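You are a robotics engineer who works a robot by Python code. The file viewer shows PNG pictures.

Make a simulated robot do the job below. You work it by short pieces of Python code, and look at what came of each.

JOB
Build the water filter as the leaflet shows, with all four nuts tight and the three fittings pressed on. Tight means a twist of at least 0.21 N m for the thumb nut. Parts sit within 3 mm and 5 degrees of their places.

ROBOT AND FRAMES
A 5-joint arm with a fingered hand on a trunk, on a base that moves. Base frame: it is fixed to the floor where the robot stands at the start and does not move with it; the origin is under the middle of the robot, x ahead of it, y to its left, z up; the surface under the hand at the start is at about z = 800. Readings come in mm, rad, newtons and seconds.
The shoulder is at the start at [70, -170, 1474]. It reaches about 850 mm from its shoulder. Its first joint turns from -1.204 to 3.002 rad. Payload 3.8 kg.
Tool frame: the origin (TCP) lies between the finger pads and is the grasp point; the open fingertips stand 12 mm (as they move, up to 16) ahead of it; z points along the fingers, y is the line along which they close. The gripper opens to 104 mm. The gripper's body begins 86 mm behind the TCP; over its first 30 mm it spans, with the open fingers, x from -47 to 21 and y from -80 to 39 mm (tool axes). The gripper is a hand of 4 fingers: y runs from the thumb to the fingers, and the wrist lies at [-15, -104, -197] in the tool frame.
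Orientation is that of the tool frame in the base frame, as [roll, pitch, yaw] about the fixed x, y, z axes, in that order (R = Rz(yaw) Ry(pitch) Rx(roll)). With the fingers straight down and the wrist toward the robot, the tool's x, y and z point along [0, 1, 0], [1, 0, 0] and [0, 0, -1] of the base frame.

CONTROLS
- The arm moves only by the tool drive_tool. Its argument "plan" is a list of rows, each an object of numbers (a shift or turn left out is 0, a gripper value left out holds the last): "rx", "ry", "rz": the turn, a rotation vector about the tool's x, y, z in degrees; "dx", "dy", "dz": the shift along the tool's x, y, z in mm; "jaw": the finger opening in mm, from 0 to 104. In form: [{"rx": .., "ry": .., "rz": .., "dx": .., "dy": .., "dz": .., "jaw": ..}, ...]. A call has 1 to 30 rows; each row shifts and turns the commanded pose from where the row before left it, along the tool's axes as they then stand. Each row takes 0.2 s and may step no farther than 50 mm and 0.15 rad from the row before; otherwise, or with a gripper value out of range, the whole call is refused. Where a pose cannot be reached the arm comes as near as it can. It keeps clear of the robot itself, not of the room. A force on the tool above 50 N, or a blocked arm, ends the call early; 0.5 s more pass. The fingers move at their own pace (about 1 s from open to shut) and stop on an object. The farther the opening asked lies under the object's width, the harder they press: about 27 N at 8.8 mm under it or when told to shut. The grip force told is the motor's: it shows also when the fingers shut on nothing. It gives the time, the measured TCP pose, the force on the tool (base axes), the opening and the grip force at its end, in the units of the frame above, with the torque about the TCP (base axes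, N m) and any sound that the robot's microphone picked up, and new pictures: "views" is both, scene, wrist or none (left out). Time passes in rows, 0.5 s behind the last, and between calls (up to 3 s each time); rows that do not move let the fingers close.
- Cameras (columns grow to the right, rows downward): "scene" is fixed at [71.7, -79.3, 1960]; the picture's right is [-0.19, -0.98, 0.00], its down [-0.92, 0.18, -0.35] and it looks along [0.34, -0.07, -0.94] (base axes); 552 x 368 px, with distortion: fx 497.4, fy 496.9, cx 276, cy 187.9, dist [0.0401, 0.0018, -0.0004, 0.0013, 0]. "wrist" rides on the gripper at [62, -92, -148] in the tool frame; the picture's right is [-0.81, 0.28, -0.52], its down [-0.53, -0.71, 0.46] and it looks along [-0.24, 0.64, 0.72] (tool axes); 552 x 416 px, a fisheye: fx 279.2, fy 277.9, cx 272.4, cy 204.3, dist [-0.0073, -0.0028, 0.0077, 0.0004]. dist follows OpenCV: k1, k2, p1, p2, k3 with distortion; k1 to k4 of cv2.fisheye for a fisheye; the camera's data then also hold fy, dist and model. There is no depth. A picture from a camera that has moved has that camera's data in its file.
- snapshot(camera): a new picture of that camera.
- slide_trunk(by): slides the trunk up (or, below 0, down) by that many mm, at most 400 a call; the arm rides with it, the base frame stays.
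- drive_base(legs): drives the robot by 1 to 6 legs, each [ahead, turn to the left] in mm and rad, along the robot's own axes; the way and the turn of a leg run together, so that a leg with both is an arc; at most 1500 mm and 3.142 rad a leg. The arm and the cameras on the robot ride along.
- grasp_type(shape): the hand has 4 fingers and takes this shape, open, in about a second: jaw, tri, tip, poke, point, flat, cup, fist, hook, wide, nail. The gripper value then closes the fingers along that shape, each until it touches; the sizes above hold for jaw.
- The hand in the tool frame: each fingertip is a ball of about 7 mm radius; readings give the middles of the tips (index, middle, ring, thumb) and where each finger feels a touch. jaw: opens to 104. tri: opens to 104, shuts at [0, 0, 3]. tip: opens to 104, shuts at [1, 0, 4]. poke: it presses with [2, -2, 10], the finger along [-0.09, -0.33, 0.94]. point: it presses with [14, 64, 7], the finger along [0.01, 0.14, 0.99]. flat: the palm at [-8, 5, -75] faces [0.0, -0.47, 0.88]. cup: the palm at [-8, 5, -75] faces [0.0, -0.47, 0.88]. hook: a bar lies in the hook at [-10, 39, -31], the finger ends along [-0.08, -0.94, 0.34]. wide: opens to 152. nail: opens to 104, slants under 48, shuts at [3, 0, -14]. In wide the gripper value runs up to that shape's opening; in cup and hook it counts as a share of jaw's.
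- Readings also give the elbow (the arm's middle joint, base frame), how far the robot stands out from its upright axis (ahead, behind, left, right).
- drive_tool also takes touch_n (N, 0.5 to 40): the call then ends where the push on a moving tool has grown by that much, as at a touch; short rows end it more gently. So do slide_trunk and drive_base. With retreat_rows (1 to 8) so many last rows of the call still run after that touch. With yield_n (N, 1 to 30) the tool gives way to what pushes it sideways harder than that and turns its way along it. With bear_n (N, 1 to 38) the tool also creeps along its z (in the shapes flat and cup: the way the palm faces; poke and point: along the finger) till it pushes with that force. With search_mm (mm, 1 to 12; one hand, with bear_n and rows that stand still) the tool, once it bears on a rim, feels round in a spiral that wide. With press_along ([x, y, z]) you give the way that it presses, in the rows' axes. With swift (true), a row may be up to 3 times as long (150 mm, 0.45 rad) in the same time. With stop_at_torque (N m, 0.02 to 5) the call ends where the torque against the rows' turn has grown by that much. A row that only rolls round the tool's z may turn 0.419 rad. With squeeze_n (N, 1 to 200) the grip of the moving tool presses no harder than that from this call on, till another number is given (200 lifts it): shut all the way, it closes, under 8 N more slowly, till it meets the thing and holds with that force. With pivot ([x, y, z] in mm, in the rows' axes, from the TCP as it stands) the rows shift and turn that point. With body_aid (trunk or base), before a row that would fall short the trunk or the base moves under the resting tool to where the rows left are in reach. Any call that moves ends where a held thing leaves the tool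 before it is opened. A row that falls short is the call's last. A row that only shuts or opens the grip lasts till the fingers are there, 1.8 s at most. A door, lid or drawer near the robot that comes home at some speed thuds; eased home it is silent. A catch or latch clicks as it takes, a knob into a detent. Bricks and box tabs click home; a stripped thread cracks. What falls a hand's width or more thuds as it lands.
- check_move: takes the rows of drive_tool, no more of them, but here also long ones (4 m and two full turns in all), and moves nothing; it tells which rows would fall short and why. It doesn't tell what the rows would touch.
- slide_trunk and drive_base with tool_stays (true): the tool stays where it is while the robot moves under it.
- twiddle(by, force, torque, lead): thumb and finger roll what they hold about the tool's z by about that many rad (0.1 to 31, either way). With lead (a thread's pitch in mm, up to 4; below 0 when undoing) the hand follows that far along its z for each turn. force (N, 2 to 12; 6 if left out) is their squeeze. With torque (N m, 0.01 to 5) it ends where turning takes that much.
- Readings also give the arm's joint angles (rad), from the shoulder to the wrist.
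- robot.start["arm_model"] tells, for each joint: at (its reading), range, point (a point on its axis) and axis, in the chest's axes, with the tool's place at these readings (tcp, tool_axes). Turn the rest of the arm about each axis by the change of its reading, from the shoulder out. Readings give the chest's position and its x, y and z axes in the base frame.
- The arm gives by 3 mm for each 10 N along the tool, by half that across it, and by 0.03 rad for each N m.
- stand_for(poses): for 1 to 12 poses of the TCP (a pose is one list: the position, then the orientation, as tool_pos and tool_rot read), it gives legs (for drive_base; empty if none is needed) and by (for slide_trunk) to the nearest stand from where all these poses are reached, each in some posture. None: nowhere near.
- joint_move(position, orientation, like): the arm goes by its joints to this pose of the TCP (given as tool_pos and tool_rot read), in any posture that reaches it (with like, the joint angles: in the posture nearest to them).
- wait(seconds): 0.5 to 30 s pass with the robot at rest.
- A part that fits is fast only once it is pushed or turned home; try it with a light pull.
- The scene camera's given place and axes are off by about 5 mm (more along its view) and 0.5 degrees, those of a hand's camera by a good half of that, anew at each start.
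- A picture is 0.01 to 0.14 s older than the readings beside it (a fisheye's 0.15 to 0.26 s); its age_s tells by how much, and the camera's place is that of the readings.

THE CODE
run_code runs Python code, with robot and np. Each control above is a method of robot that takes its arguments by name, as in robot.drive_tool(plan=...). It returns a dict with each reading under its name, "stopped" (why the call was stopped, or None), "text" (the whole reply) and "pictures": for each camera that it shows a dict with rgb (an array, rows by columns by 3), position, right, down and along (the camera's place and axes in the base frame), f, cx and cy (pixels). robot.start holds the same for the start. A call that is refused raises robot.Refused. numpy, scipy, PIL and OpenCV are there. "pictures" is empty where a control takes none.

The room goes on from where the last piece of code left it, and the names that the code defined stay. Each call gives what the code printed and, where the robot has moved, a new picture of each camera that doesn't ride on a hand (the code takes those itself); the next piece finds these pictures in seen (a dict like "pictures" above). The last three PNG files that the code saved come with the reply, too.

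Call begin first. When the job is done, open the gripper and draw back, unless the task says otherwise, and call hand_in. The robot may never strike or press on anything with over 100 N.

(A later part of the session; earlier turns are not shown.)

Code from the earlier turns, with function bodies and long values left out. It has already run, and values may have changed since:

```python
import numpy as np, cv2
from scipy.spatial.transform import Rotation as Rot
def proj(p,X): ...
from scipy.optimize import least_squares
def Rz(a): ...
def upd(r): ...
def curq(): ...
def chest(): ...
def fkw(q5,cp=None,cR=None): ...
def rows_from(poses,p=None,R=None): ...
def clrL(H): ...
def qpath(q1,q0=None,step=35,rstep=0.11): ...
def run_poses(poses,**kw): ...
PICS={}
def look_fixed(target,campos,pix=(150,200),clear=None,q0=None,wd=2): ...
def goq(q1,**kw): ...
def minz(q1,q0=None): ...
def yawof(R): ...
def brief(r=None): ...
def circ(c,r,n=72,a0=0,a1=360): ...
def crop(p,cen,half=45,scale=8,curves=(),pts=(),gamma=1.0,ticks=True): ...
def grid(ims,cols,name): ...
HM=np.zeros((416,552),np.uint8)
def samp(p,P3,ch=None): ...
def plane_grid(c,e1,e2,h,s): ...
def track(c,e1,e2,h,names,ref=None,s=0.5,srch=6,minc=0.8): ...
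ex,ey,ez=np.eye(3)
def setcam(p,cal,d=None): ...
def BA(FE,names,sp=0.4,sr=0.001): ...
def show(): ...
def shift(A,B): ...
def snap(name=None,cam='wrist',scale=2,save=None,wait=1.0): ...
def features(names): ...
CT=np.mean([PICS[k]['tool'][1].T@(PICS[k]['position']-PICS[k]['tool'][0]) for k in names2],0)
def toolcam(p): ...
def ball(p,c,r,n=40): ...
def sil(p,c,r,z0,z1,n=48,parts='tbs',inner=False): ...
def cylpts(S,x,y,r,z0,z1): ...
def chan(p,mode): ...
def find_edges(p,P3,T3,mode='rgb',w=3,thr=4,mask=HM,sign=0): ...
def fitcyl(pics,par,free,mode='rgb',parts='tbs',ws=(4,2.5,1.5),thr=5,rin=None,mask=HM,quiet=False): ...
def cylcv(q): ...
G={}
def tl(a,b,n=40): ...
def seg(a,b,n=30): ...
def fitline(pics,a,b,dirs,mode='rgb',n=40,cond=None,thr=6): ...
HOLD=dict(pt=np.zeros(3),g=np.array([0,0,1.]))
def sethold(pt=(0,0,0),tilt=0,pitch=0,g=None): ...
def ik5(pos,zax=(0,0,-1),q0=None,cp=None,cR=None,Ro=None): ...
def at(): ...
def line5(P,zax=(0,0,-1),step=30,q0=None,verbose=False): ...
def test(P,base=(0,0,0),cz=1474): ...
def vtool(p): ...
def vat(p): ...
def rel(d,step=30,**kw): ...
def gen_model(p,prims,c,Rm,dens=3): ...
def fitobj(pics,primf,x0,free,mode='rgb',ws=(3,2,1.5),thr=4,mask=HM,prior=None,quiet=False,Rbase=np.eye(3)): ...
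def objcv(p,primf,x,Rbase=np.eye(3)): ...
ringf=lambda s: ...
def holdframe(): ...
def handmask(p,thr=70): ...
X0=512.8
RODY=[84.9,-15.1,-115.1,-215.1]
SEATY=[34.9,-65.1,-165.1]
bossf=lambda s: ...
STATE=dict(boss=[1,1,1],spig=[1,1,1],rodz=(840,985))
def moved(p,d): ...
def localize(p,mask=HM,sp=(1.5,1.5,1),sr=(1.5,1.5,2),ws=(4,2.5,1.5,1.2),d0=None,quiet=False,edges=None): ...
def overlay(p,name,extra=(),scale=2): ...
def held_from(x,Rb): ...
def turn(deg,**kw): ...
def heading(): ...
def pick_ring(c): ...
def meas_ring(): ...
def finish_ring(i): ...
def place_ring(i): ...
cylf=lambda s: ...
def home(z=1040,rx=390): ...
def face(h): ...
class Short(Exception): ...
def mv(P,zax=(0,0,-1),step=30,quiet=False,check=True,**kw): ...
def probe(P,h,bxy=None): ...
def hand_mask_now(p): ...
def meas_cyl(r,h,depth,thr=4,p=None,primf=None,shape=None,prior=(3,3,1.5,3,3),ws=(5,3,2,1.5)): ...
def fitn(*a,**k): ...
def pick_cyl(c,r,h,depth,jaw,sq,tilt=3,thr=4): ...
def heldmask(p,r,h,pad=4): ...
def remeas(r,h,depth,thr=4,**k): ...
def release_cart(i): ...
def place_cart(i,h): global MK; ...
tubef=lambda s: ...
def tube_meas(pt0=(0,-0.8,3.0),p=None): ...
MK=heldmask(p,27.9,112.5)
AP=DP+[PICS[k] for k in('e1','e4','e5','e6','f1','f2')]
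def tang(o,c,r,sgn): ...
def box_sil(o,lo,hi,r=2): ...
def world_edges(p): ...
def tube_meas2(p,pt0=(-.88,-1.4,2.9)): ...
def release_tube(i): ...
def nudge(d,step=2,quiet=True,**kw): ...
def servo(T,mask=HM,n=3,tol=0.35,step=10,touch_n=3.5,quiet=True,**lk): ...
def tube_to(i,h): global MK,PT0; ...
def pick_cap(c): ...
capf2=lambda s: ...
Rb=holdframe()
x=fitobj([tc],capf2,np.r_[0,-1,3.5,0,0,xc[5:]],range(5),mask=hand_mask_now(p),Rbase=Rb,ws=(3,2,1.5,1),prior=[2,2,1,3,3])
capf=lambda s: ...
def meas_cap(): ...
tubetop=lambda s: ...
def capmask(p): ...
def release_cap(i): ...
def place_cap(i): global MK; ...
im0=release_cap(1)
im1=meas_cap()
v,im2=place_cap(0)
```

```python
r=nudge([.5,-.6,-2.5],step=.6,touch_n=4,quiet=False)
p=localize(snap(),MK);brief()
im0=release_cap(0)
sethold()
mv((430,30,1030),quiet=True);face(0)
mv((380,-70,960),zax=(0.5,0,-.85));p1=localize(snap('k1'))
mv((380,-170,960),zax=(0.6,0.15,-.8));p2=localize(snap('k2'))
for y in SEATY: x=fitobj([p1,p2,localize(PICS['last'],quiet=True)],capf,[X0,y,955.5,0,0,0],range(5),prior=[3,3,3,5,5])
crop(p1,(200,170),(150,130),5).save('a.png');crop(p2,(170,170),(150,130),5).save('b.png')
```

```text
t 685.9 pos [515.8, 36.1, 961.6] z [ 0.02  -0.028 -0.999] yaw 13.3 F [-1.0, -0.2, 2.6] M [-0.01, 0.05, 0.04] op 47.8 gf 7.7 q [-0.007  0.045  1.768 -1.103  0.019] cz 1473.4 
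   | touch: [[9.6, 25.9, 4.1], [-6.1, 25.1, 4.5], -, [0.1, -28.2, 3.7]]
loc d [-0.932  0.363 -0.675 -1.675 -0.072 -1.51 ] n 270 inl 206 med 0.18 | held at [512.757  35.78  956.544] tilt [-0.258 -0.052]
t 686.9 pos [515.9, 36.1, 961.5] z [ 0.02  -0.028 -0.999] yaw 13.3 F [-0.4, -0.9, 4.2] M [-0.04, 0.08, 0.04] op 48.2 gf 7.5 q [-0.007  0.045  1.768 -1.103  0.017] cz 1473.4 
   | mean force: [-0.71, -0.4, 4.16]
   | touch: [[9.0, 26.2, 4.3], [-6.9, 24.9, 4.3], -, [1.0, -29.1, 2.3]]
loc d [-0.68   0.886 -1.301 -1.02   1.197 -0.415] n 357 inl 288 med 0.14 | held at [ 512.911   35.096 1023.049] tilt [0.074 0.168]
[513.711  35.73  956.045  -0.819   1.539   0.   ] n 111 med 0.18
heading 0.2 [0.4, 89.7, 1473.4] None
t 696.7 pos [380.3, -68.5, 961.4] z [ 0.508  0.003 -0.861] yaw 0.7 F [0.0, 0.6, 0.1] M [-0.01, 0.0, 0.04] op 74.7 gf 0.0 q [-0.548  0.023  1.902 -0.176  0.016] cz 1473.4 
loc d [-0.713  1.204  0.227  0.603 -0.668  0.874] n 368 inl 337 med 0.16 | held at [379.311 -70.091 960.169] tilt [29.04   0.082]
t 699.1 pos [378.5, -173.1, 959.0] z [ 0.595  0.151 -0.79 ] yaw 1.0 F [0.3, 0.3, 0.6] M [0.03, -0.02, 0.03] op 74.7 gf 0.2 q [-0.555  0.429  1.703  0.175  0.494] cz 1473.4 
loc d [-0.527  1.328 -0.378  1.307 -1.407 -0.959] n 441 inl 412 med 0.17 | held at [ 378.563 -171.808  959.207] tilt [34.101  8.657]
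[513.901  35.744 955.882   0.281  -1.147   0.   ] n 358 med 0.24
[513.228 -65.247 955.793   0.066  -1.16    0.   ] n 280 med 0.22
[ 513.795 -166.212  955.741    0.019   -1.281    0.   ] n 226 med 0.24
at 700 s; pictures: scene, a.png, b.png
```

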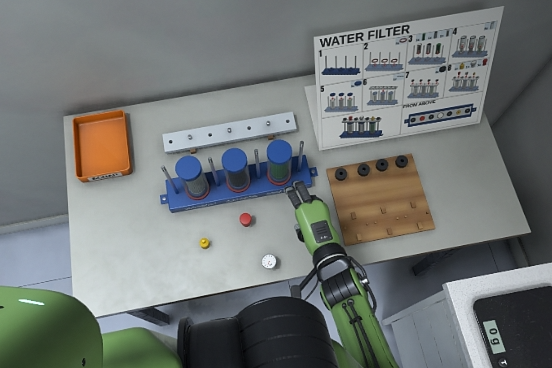

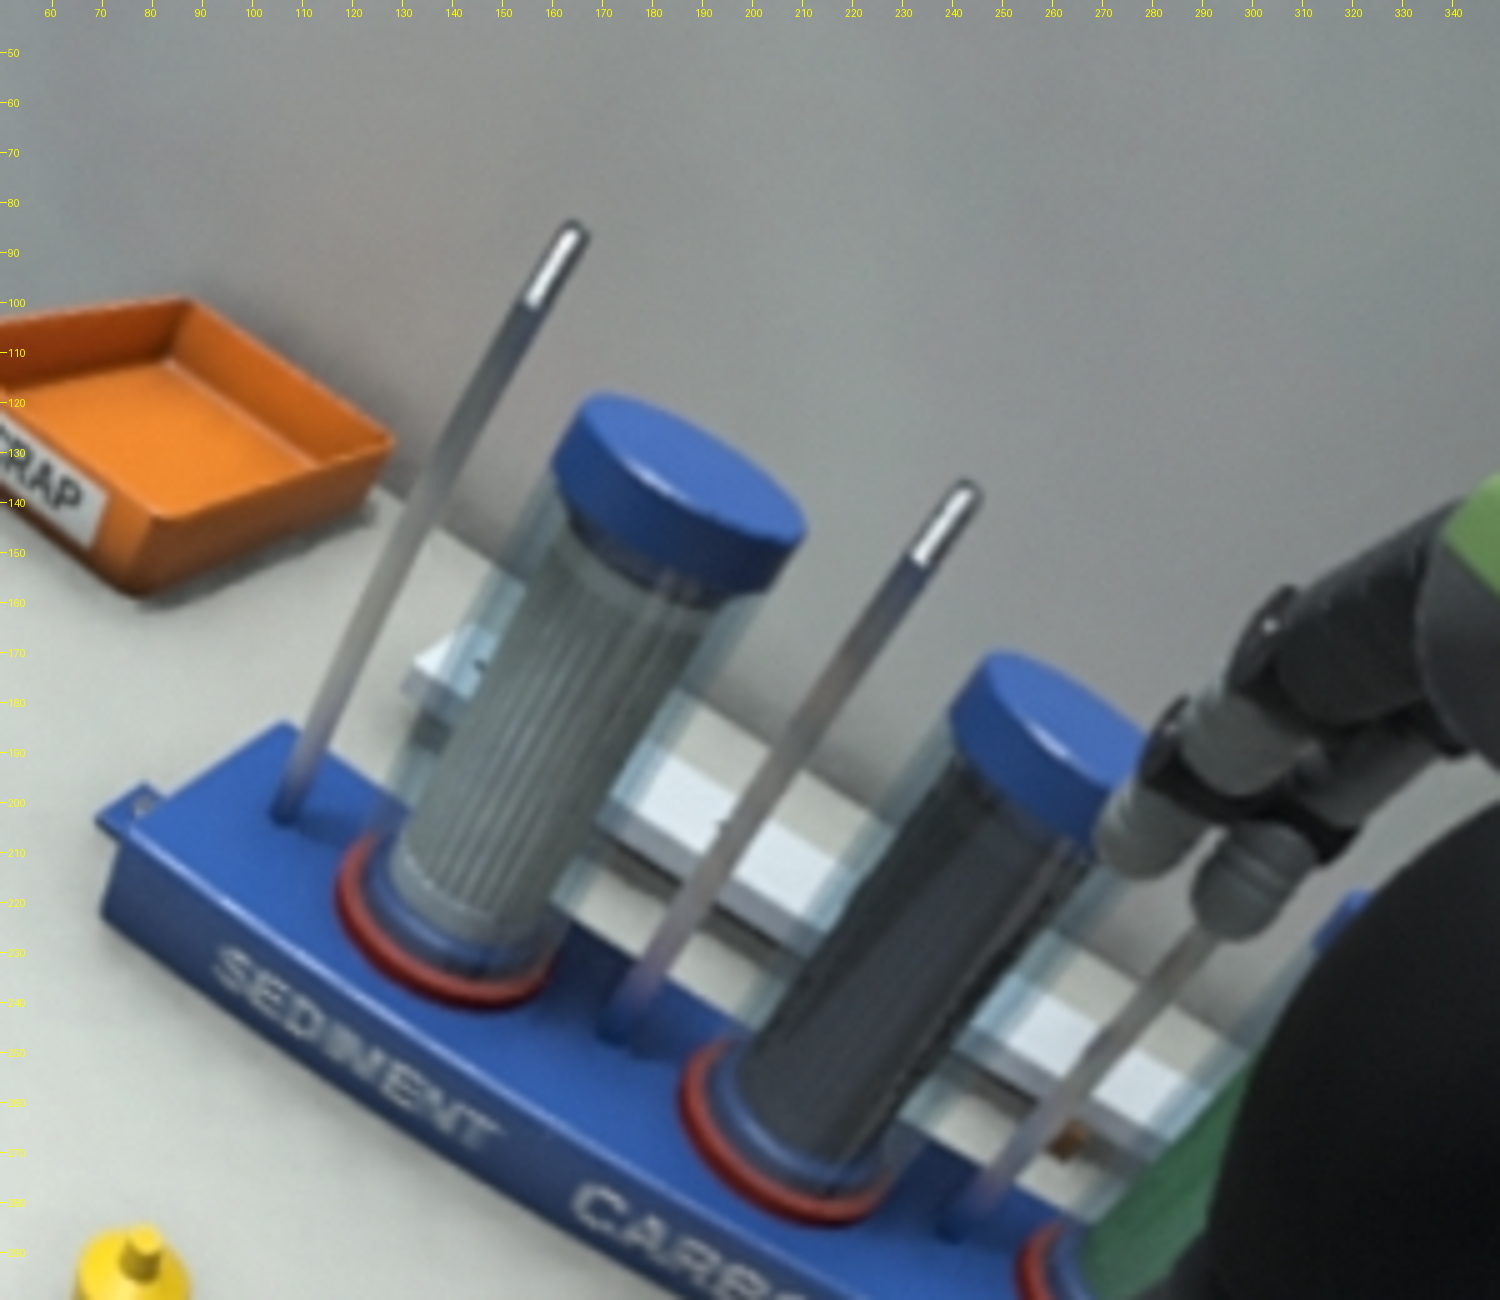

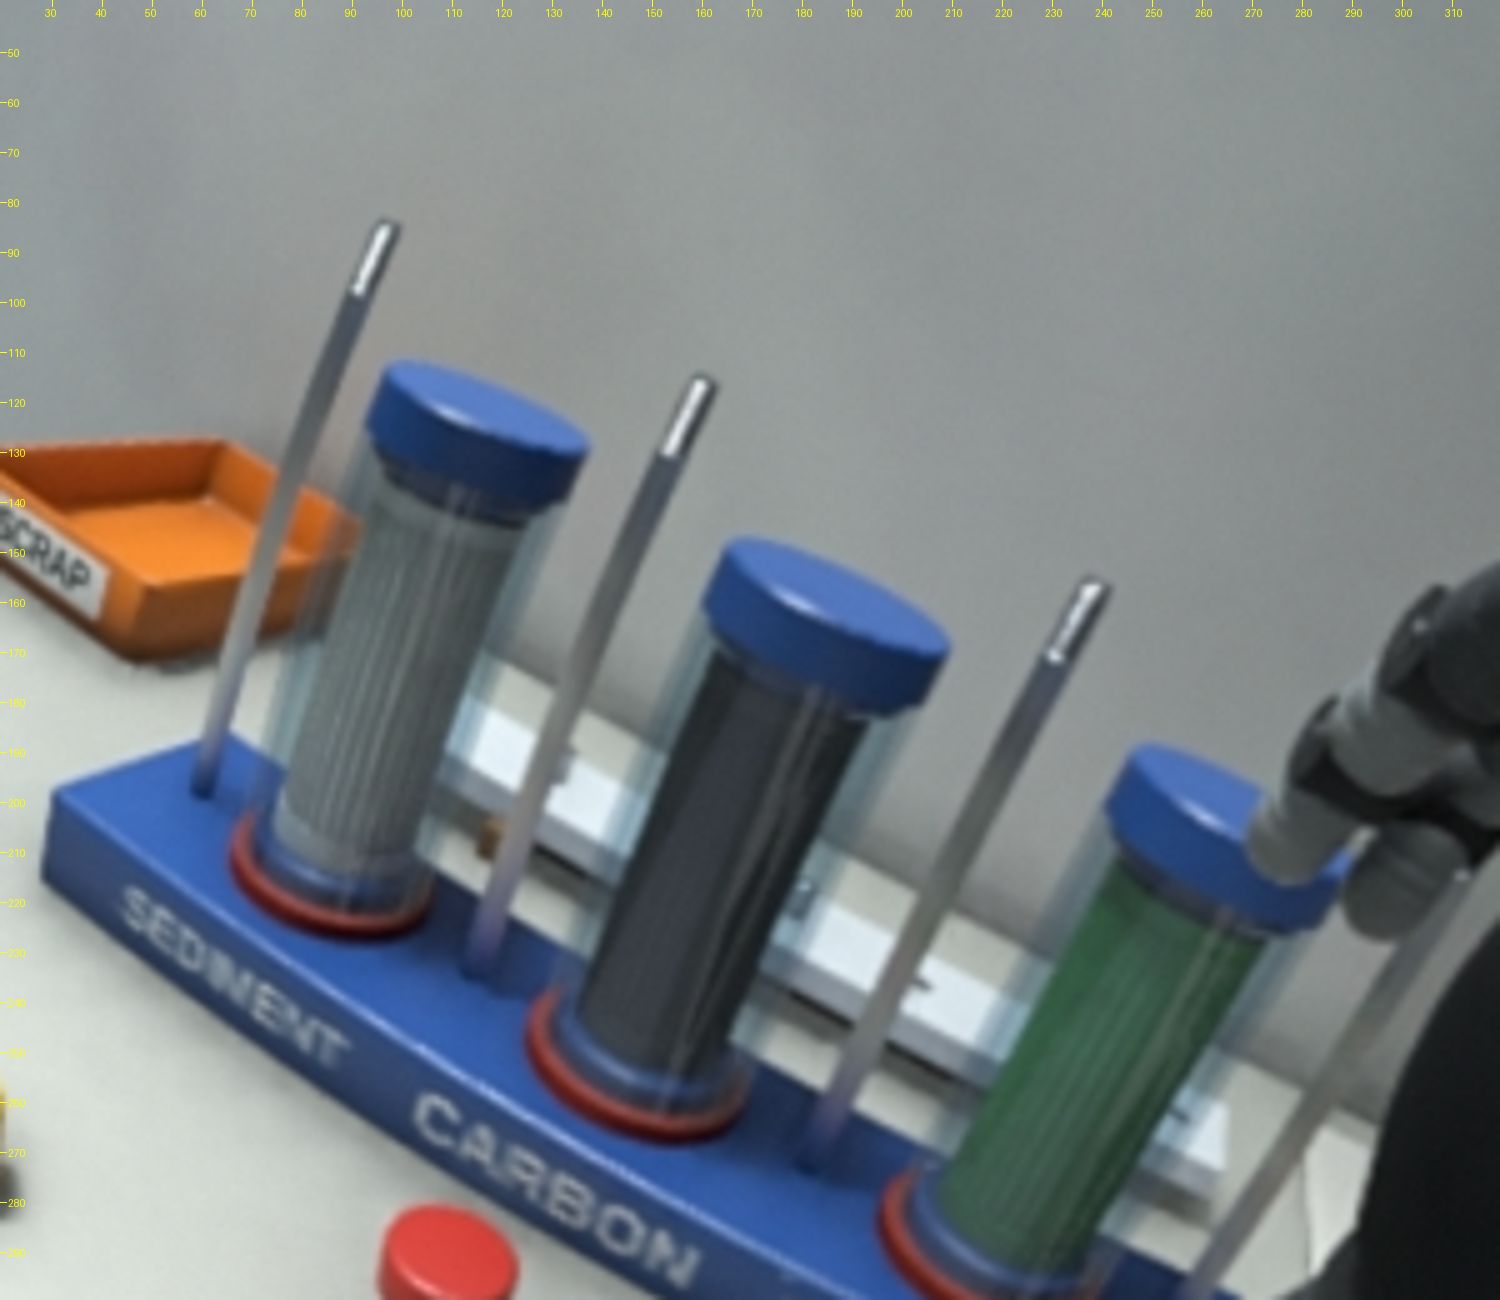

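```python
def segd(P,a,b):
    t=np.clip((P-a)@(b-a)/((b-a)@(b-a)),0,1);return np.linalg.norm(P-a-t*(b-a))
OBST=np.array([[X0,y,z] for y in RODY for z in(960,975,992)]+[[X0+28*np.cos(t),y+28*np.sin(t),962] for y in SEATY for t in np.linspace(0,6.28,24)])
def clear(P,base,cz):
    cp=np.array([base[0],base[1],cz]);cR=Rz(np.radians(base[2]))
    q,e,a,y=ik5(np.array(P,float),q0=np.array([0.3,0,1,-0.8,0.]),cp=cp,cR=cR)
    p,R,pts=fkw(q,cp,cR);W=p+R@[-15,-104,-197];E=pts[3];palm=p+R@[-15,-45,-119];cam=p+R@CT
    print(base,cz,'q',q,'err %.1f yaw %.1f'%(e,y),'wrist',W.round(),'forearm %.0f'%min(segd(o,E,W) for o in OBST),'rollsec %.0f'%min(segd(o,W,palm) for o in OBST),'cam %.0f'%min(np.linalg.norm(o-cam) for o in OBST),'bracket %.0f'%min(segd(o,cam,p+R@[10,-70,-150]) for o in OBST))
for pit in(0,2.5):
    sethold((0,-1,3.5),0,pit)
    for b,cz in[((0,89.7,0),1370),((60,89.7,0),1440),((80,89.7,0),1460)]:clear((652.7,-64.6,820),b,cz)
clear((X0,-65.1,1005),(60,89.7,0),1440);clear((X0,-65.1,968),(60,89.7,0),1440)
s=PICS['hs'];pp,RR=s['tool']
W=pp+RR@[-15,-104,-197];print(proj(s,W),np.linalg.norm(W-s['position'])/s['f'])
crop(PICS['s40'],(150,210),50,8).save('a.png')
```

```text
(0, 89.7, 0) 1370 q [ 0.557 -0.     0.844 -0.756  0.   ] err 0.0 yaw -0.0 wrist [ 550.  -80. 1021.] forearm 52 rollsec 44 cam 37 bracket 37
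(60, 89.7, 0) 1440 q [ 0.401 -0.     0.845 -0.601  0.   ] err 0.0 yaw -0.0 wrist [ 550.  -80. 1021.] forearm 54 rollsec 44 cam 37 bracket 37
(80, 89.7, 0) 1460 q [ 0.357 -0.     0.838 -0.549  0.   ] err 0.0 yaw -0.0 wrist [ 550.  -80. 1021.] forearm 55 rollsec 44 cam 37 bracket 37
(0, 89.7, 0) 1370 q [ 0.594 -0.     0.796 -0.788  0.   ] err 0.0 yaw -0.0 wrist [ 559.  -80. 1025.] forearm 57 rollsec 52 cam 42 bracket 42
(60, 89.7, 0) 1440 q [ 0.432 -0.     0.812 -0.642  0.   ] err 0.0 yaw -0.0 wrist [ 559.  -80. 1025.] forearm 60 rollsec 52 cam 42 bracket 42
(80, 89.7, 0) 1460 q [ 0.386 -0.     0.809 -0.593  0.   ] err 0.0 yaw -0.0 wrist [ 559.  -80. 1025.] forearm 62 rollsec 52 cam 42 bracket 42
(60, 89.7, 0) 1440 q [-0.013  0.001  2.084 -1.469  0.003] err 0.0 yaw -0.1 wrist [ 419.  -80. 1210.] forearm 240 rollsec 147 cam 182 bracket 181
(60, 89.7, 0) 1440 q [-0.05   0.001  1.986 -1.334  0.003] err 0.0 yaw -0.1 wrist [ 419.  -80. 1173.] forearm 207 rollsec 113 cam 150 bracket 148
[[278.211  94.353]] 1.6917370203741653
at 700 s; pictures: a.png
```

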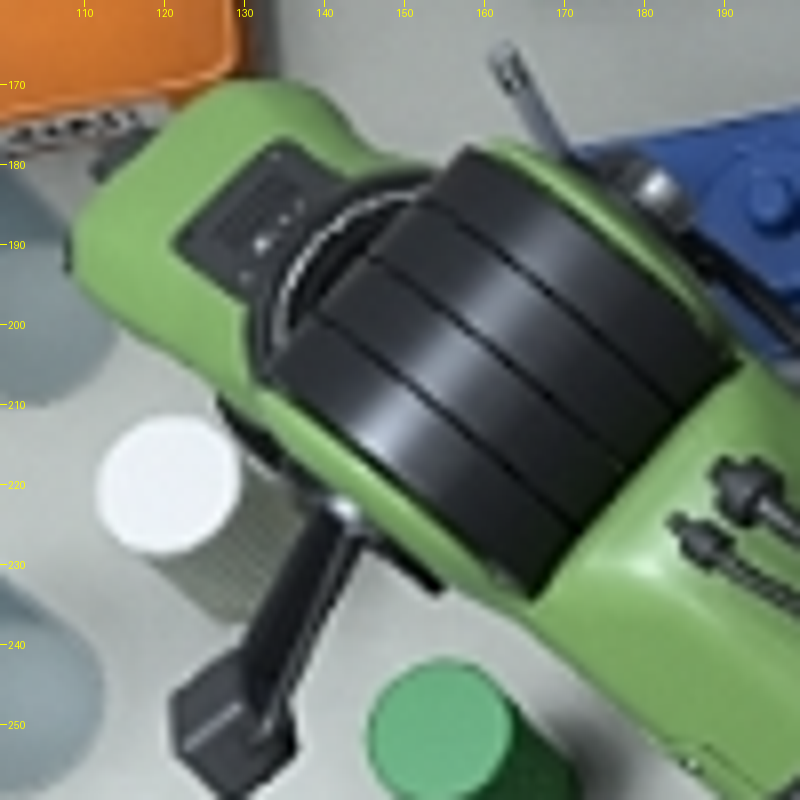

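```python
sethold((0,-1,3.5),0,2.5)
mv((400,-100,1040),quiet=True);mv((470,-64.6,1140),quiet=True)
upd(robot.slide_trunk(by=-103));brief()
upd(robot.drive_tool(plan=[dict(jaw=68)]))
mv((652.7,-64.6,1035),quiet=True)
r=mv((652.7,-64.6,900),step=20,touch_n=4)
p=localize(snap('m1'));overlay(p,'a.png')
```

```text
t 705.9 pos [471.8, -65.1, 1041.3] z [-0.042  0.002 -0.999] yaw -0.4 F [-0.3, 0.5, -0.9] M [-0.02, 0.01, 0.01] op 74.7 gf 0.0 q [ 0.209  0.005  2.229 -1.836  0.01 ] cz 1370.1 
t 714.4 pos [652.9, -65.7, 902.9] z [-0.04  -0.002 -0.999] yaw 0.1 F [0.4, 1.0, -1.0] M [0.0, -0.01, 0.04] op 66.5 gf 0.0 q [ 0.543  0.003  1.168 -1.105  0.   ] cz 1370.1 
loc d [ 0.474 -0.109  0.575 -0.225  0.397 -0.567] n 166 inl 143 med 0.08 | held at [651.481 -65.329 900.397] tilt [ 0.173 -0.088]
at 715 s; pictures: scene, a.png
```

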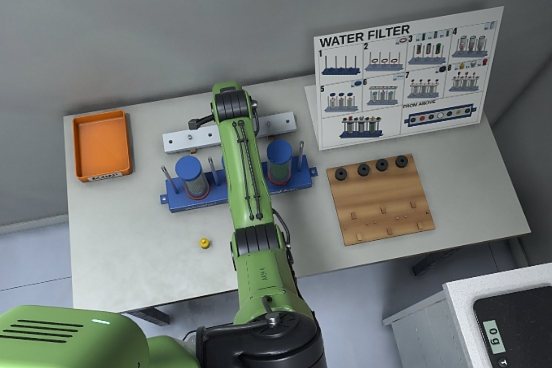

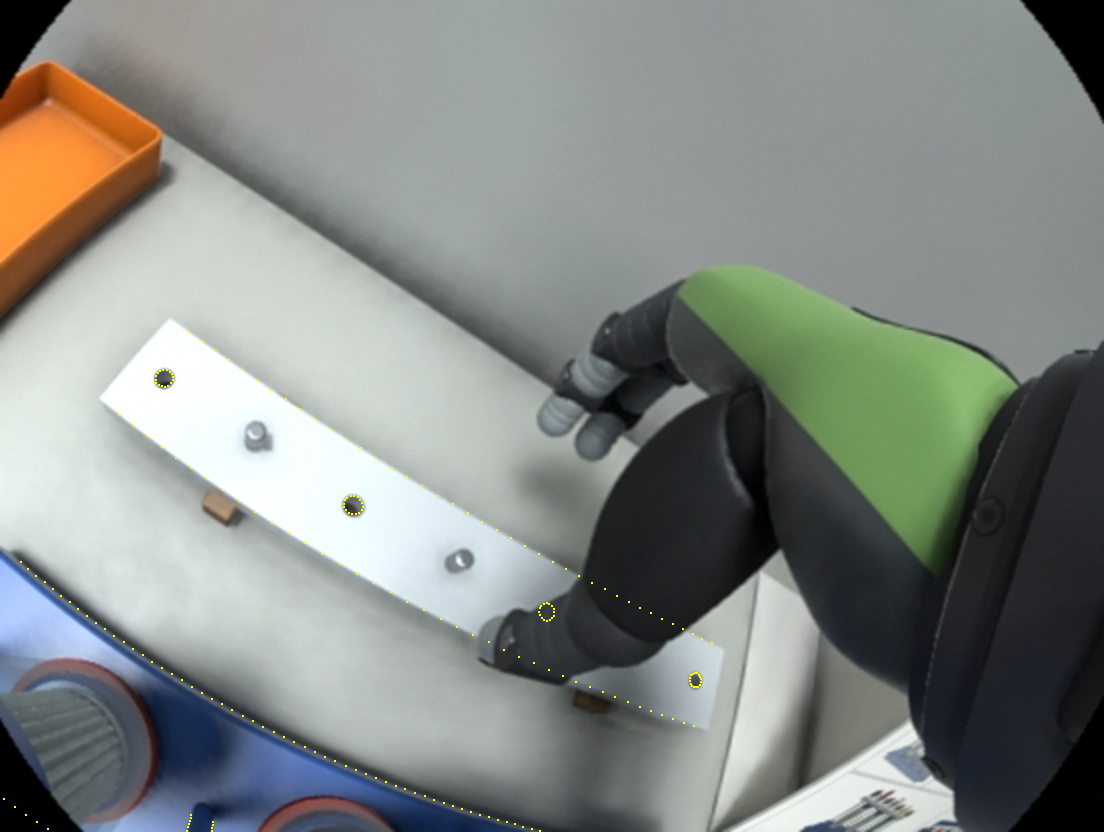

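```python
p=servo((652.7,-64.6,845),HM,n=2,step=6,tol=.6)
r=rel([0,0,-24.7],step=3,touch_n=4);assert not r['stopped']
p=servo((652.7,-64.6,820.3),HM,n=2,step=2,tol=.6);PICS['m2']=p;overlay(p,'a.png');brief()
t,R=vtool(p);print(t+p['tips']@R.T,yawof(R))
```

```text
loc d [ 0.474 -0.075  0.527 -0.202  0.343 -0.519] n 166 inl 141 med 0.09 | held at [651.511 -65.269 900.449] tilt [ 0.181 -0.082]
loc d [ 0.071  1.592  0.058  0.719  0.075 -0.266] n 147 inl 123 med 0.1 | held at [652.991 -63.413 845.592] tilt [0.137 0.12 ]
loc d [-0.019  1.526  0.075  0.557  0.214 -0.206] n 147 inl 121 med 0.1 | held at [652.963 -63.653 845.414] tilt [0.126 0.097]
t 722.8 pos [654.5, -65.0, 823.9] z [-0.043  0.002 -0.999] yaw -0.3 F [-0.7, -0.1, -0.1] M [0.02, 0.01, -0.01] op 66.5 gf 0.1 q [ 0.588  0.002  0.805 -0.789  0.007] cz 1370.1 
loc d [-0.265  1.856  0.199  0.069 -0.19  -1.514] n 131 inl 115 med 0.11 | held at [652.388 -63.163 820.376] tilt [0.064 0.171]
loc d [0.094 1.795 0.694 0.233 0.321 0.088] n 128 inl 113 med 0.1 | held at [652.88  -65.453 820.191] tilt [0.161 0.004]
loc d [-0.109 -0.082  1.106  1.493  0.173 -1.289] n 133 inl 108 med 0.09 | held at [652.14  -65.576 820.794] tilt [0.072 0.191]
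t 726.8 pos [654.6, -66.2, 824.1] z [-0.043  0.002 -0.999] yaw -0.3 F [-0.2, -0.7, 0.1] M [0.02, 0.03, -0.01] op 66.5 gf 0.0 q [ 0.586  0.003  0.812 -0.794  0.007] cz 1370.1 
   | mean force: [0.13, -0.26, 0.16]
[[694.636 -57.769 818.923]
 [693.823 -75.263 818.195]
 [649.07  -90.556 878.587]
 [610.977 -65.289 822.538]] -0.2604254828866834
at 727 s; pictures: scene, a.png
```

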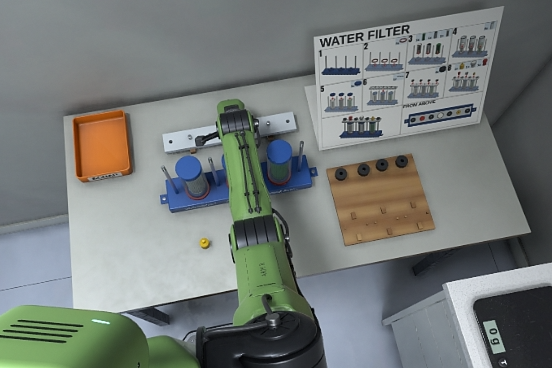

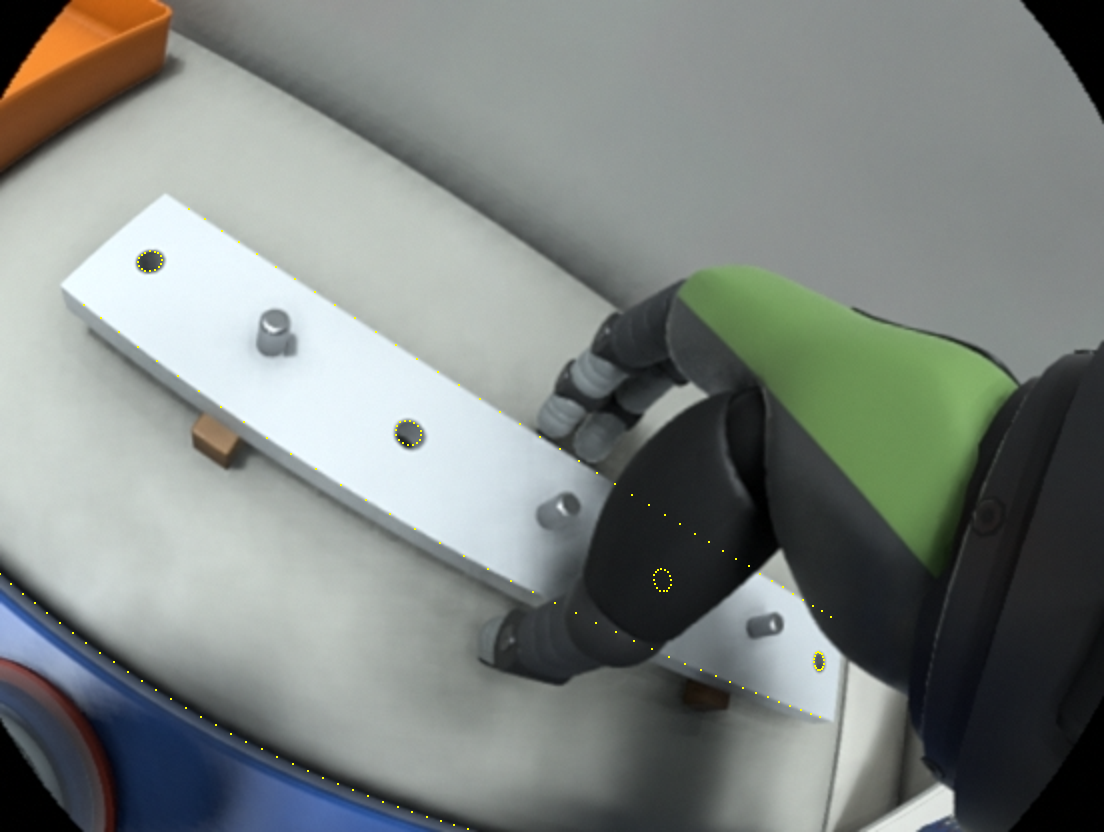

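```python
def bar_edges(o,hr=4.4):
    """bar frame: origin in the middle of the top face; o = camera in that frame"""
    out=[seg((25,-164,0),(25,164,0),70),seg((-25,-164,0),(-25,164,0),70),seg((-22,168.2,0),(22,168.2,0),14),seg((-22,-168.2,0),(22,-168.2,0),10)]
    t=np.linspace(0,2*np.pi,20,endpoint=False)
    for y in(150,50,-50,-150):out.append((np.c_[hr*np.cos(t),y+hr*np.sin(t),0*t],np.c_[-np.sin(t),np.cos(t),0*t]))
    return np.concatenate([a for a,b in out]),np.concatenate([b for a,b in out])
def fit_bar(cam,c,Rm,mask,ws=(5,3,2,1.2),quiet=False,hr=4.4):
    d=np.zeros(6)
    def pose(d):return c+d[:3],Rot.from_rotvec(np.radians(d[3:])).as_matrix()@Rm
    for w_ in ws:
        cc,RR=pose(d);P3,T3=bar_edges(None,hr)
        e,n,okk=find_edges(cam,cc+P3@RR.T,T3@RR.T,'rgb',w_,4,mask);P3,e,n=P3[okk],e[okk],n[okk]
        def f(d):
            cc,RR=pose(d);return np.r_[((proj(cam,cc+P3@RR.T)-e)*n).sum(1),d*.05]
        s=least_squares(f,d,loss='cauchy',f_scale=.4*max(1,w_/2));d=s.x
    cc,RR=pose(d)
    if not quiet:print('bar d',d,'n',len(P3),'inl',(abs(s.fun[:-6])<.5).sum(),'med',np.median(abs(s.fun[:-6])).round(2))
    return cc,RR
def barmask_hand(p):
    m=hand_mask_now(p);return m
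nudge([0.3,0.7,-.4])
p=localize(snap());t,R=vtool(p)
bc,bR=fit_bar(p,np.array([652.7,-64.6,826.2]),np.eye(3),barmask_hand(p));print(bc)
BAR=[R.T@(bc-t),R.T@bR];print(BAR)
upd(robot.drive_tool(plan=[dict(jaw=0)],squeeze_n=20));upd(robot.wait(seconds=1));brief()
STATE['bar']=False
def meas_bar(p):
    tc=toolcam(p);BAR[0],BAR[1]=fit_bar(tc,BAR[0],BAR[1],barmask_hand(p))
    R=vtool(p)[1];print('bar in tool',BAR[0],'world rot',np.degrees(Rot.from_matrix(R@BAR[1]).as_rotvec()))
    return crop(tc,(230,235),(215,150),3,[BAR[0]+bar_edges(None)[0]@BAR[1].T])
meas_bar(snap())
rel([0,0,12],step=2);im=meas_bar(snap());im.save('a.png');brief()
```

```text
loc d [ 0.72   1.507  0.75   0.697 -0.146 -1.898] n 132 inl 111 med 0.1 | held at [652.473 -63.506 819.931] tilt [0.105 0.14 ]
bar d [-0.101  0.343  0.319  0.011 -0.171  0.037] n 176 inl 154 med 0.07
[652.599 -64.257 826.519]
[array([-0.734, -1.147, -3.089]), array([[ 0.005,  1.   ,  0.002],
       [ 0.999, -0.005, -0.045],
       [-0.045,  0.002, -0.999]])]
t 730.6 pos [654.8, -65.4, 823.7] z [-0.043  0.002 -0.999] yaw -0.3 F [0.4, 0.6, 0.2] M [0.03, -0.01, -0.05] op 41.7 gf 19.6 q [ 0.592  0.002  0.799 -0.787  0.007] cz 1370.1 
   | mean force: [0.04, 0.05, -0.01]
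   | touch: [[8.9, 23.9, 4.4], [-10.0, 23.6, 3.9], -, [-0.2, -26.4, 3.5]]
bar d [ 0.272 -0.557  0.012  0.004 -0.023 -0.011] n 173 inl 154 med 0.06
bar in tool [-0.462 -1.704 -3.077] world rot [-0.045 -0.152  0.112]
t 733.3 pos [654.6, -66.1, 835.9] z [-0.044 -0.005 -0.999] yaw 0.3 F [-0.1, 0.2, -2.6] M [-0.01, 0.0, -0.01] op 41.6 gf 20.0 q [ 0.578  0.003  0.871 -0.846 -0.003] cz 1370.1 
   | touch: [[8.9, 24.1, 3.1], [-9.1, 24.1, 3.6], -, [-0.2, -25.6, 3.5]]
bar d [-0.164  0.018  0.191  0.09  -0.562 -0.401] n 171 inl 152 med 0.07
bar in tool [-0.626 -1.686 -2.886] world rot [-0.986  0.156  1.041]
t 734.3 pos [654.3, -66.4, 835.5] z [-0.044 -0.005 -0.999] yaw 0.3 F [-0.2, -0.8, -3.1] M [0.01, -0.01, -0.02] op 41.6 gf 20.4 q [ 0.578  0.003  0.871 -0.846 -0.003] cz 1370.1 
   | mean force: [-0.02, -0.07, -2.11]
   | touch: [[8.8, 24.2, 4.1], [-9.0, 23.8, 4.4], -, [-0.6, -25.5, 3.1]]
at 734 s; pictures: scene, a.png
```

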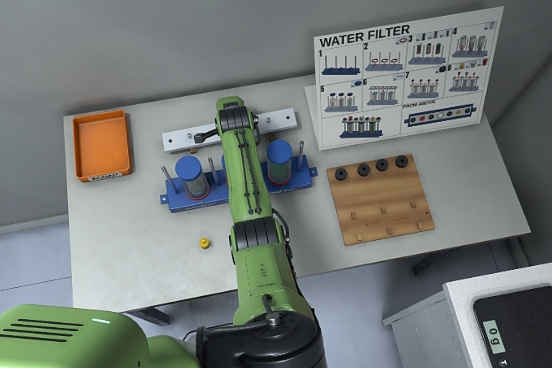

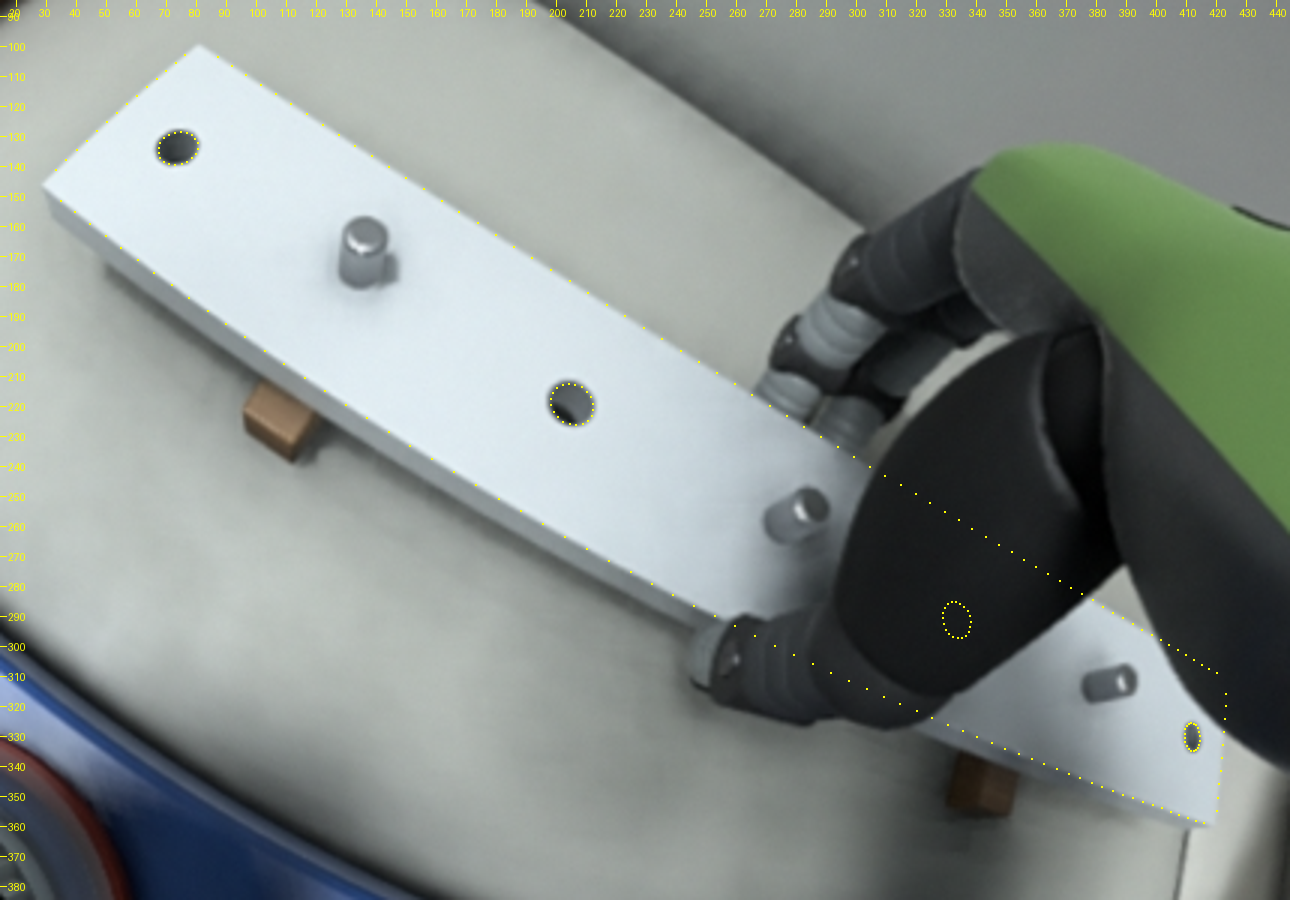

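```python
mv((652.7,-64.6,1022),step=12,quiet=True)
meas_bar(snap())
mv((X0+1,-65.1,1018),step=10,quiet=True)
def barmask(p):
    tc=toolcam(p);m=hand_mask_now(p)
    P3=np.array([[x,y,z] for x in(-26,26) for y in np.linspace(-170,170,35) for z in(1,-13)],float);uv=proj(tc,BAR[0]+P3@BAR[1].T).reshape(2,35,2,2)
    for j in range(34):cv2.fillConvexPoly(m,cv2.convexHull(uv[:,j:j+2].reshape(-1,2).round().astype(np.int32)),1)
    return m
def bar_state(save='a.png',wait=.8):
    p=snap(wait=wait);meas_bar(p);p=localize(p,barmask(p));t,R=vtool(p)
    c=t+R@BAR[0];Rm=R@BAR[1]
    H=c+np.array([[0,y,-12] for y in(150,50,-50,-150)])@Rm.T
    E=H-np.c_[[X0]*4,RODY,[992]*4];print('hole bottoms - rod tops\n',E,'rot',np.degrees(Rot.from_matrix(Rm).as_rotvec()))
    if save:overlay(p,save,[c+bar_edges(None)[0]@Rm.T])
    return p,E,np.degrees(Rot.from_matrix(Rm).as_rotvec())
STATE['rodz']=(840,975)
p,E,rot=bar_state();brief()
```

```text
bar d [ 0.206  0.26  -0.054  0.106  0.1    0.486] n 167 inl 145 med 0.09
bar in tool [-0.421 -1.425 -2.94 ] world rot [-0.691  0.414  0.394]
bar d [ 0.059 -0.005  0.064  0.145 -0.081  0.057] n 169 inl 153 med 0.09
bar in tool [-0.362 -1.43  -2.876] world rot [-0.577  0.464 -0.002]
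loc d [-0.551  0.818 -0.21   0.247  4.551 -7.516] n 180 inl 109 med 0.36 | held at [ 511.431  -65.021 1018.097] tilt [-0.444  0.136]
hole bottoms - rod tops
 [[-0.509 -0.432 19.009]
 [-1.255 -0.419 19.995]
 [-2.    -0.406 20.982]
 [-2.745 -0.393 21.968]] rot [-0.561  0.726 -0.431]
t 743.2 pos [513.8, -65.0, 1021.9] z [-0.045  0.001 -0.999] yaw -0.1 F [0.0, 0.6, -1.7] M [-0.01, 0.01, 0.01] op 41.5 gf 19.8 q [ 0.276  0.002  2.051 -1.724  0.007] cz 1370.1 
   | mean force: [-0.1, -0.14, -1.83]
   | touch: [[8.8, 23.2, 3.6], [-9.1, 24.0, 4.5], -, [0.5, -25.2, 3.6]]
at 743 s; pictures: scene, a.png
```

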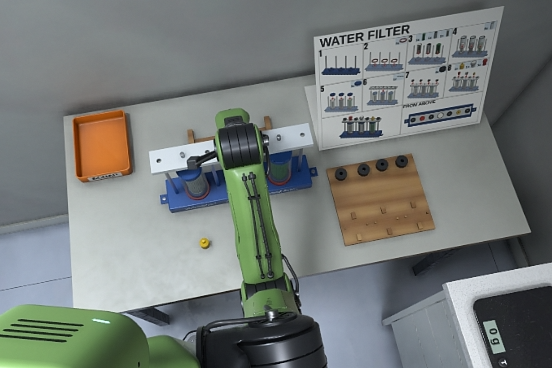

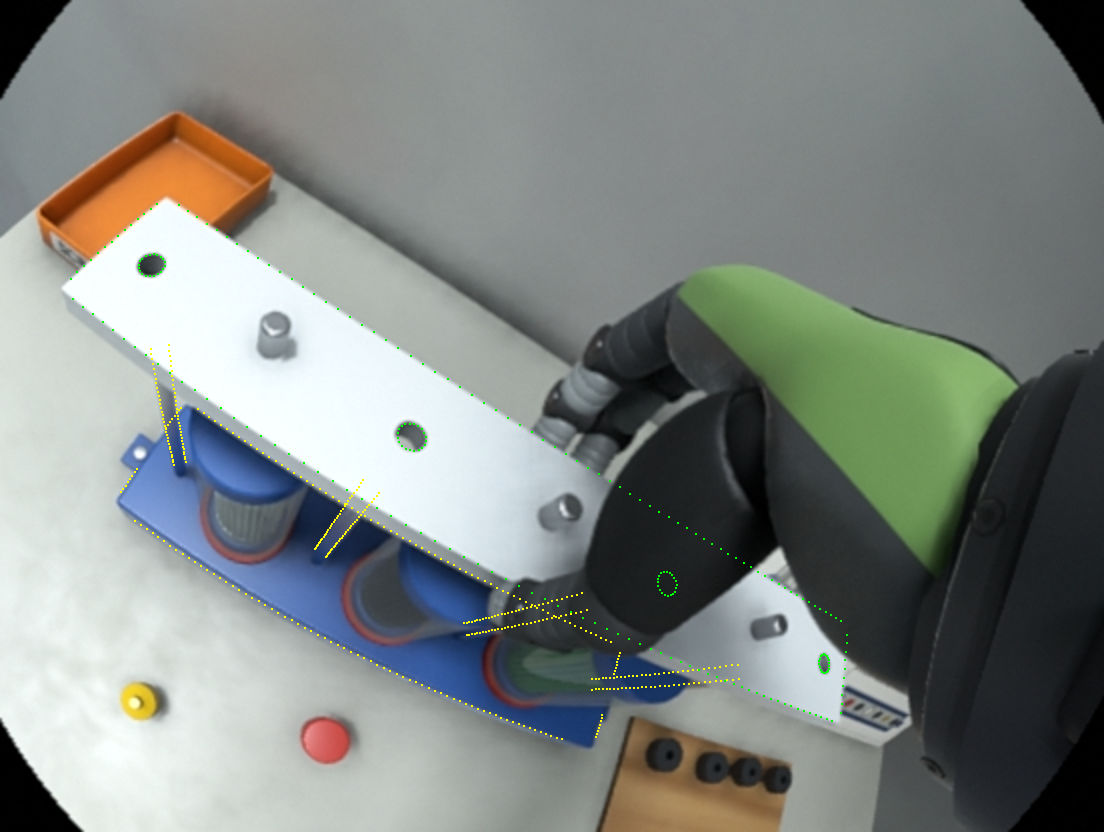

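```python
AP2=AP+[PICS['k1'],PICS['k2'],PICS['r3g']]
topf=lambda s:[('cyl',s[0],-3,0,'tn')]
FR=fitobj(AP2,topf,[414,-66,832,0,0,13],[0,1,2,5],ws=(5,3,2,1.5))
FG=fitobj(AP2,topf,[306,-102,830,0,0,18],[0,1,2,5],ws=(5,3,2,1.5))
yf=lambda s:[('cyl',s[0],0,s[1],'tbs')]
FY=fitobj(AP2,yf,[379,41,800,0,0,10,22],[0,1,5,6],ws=(5,3,2,1.5))
ims=[]
for k in('d9','d6','d5','k1'):
    for c,cv in((FR,objcv(PICS[k],topf,FR)),(FY,objcv(PICS[k],yf,FY)),(FG,objcv(PICS[k],topf,FG))):
        ims.append(crop(PICS[k],np.r_[c[:2],816],28,7,cv,gamma=.8))
grid(ims,3,'a.png')
T_far=fitline(AP2,(790,-250,800),(790,330,800),[ex],n=60)
```

```text
[415.888 -65.537 834.673   0.      0.     13.384] n 479 med 0.27
[ 305.12  -101.853  830.711    0.       0.      16.104] n 369 med 0.3
[380.476  39.746 800.      0.      0.     10.71   21.025] n 482 med 0.19
[ 793.258 -250.     800.   ] [793.258 330.    800.   ] 674 21 0.16
at 743 s; pictures: a.png
```

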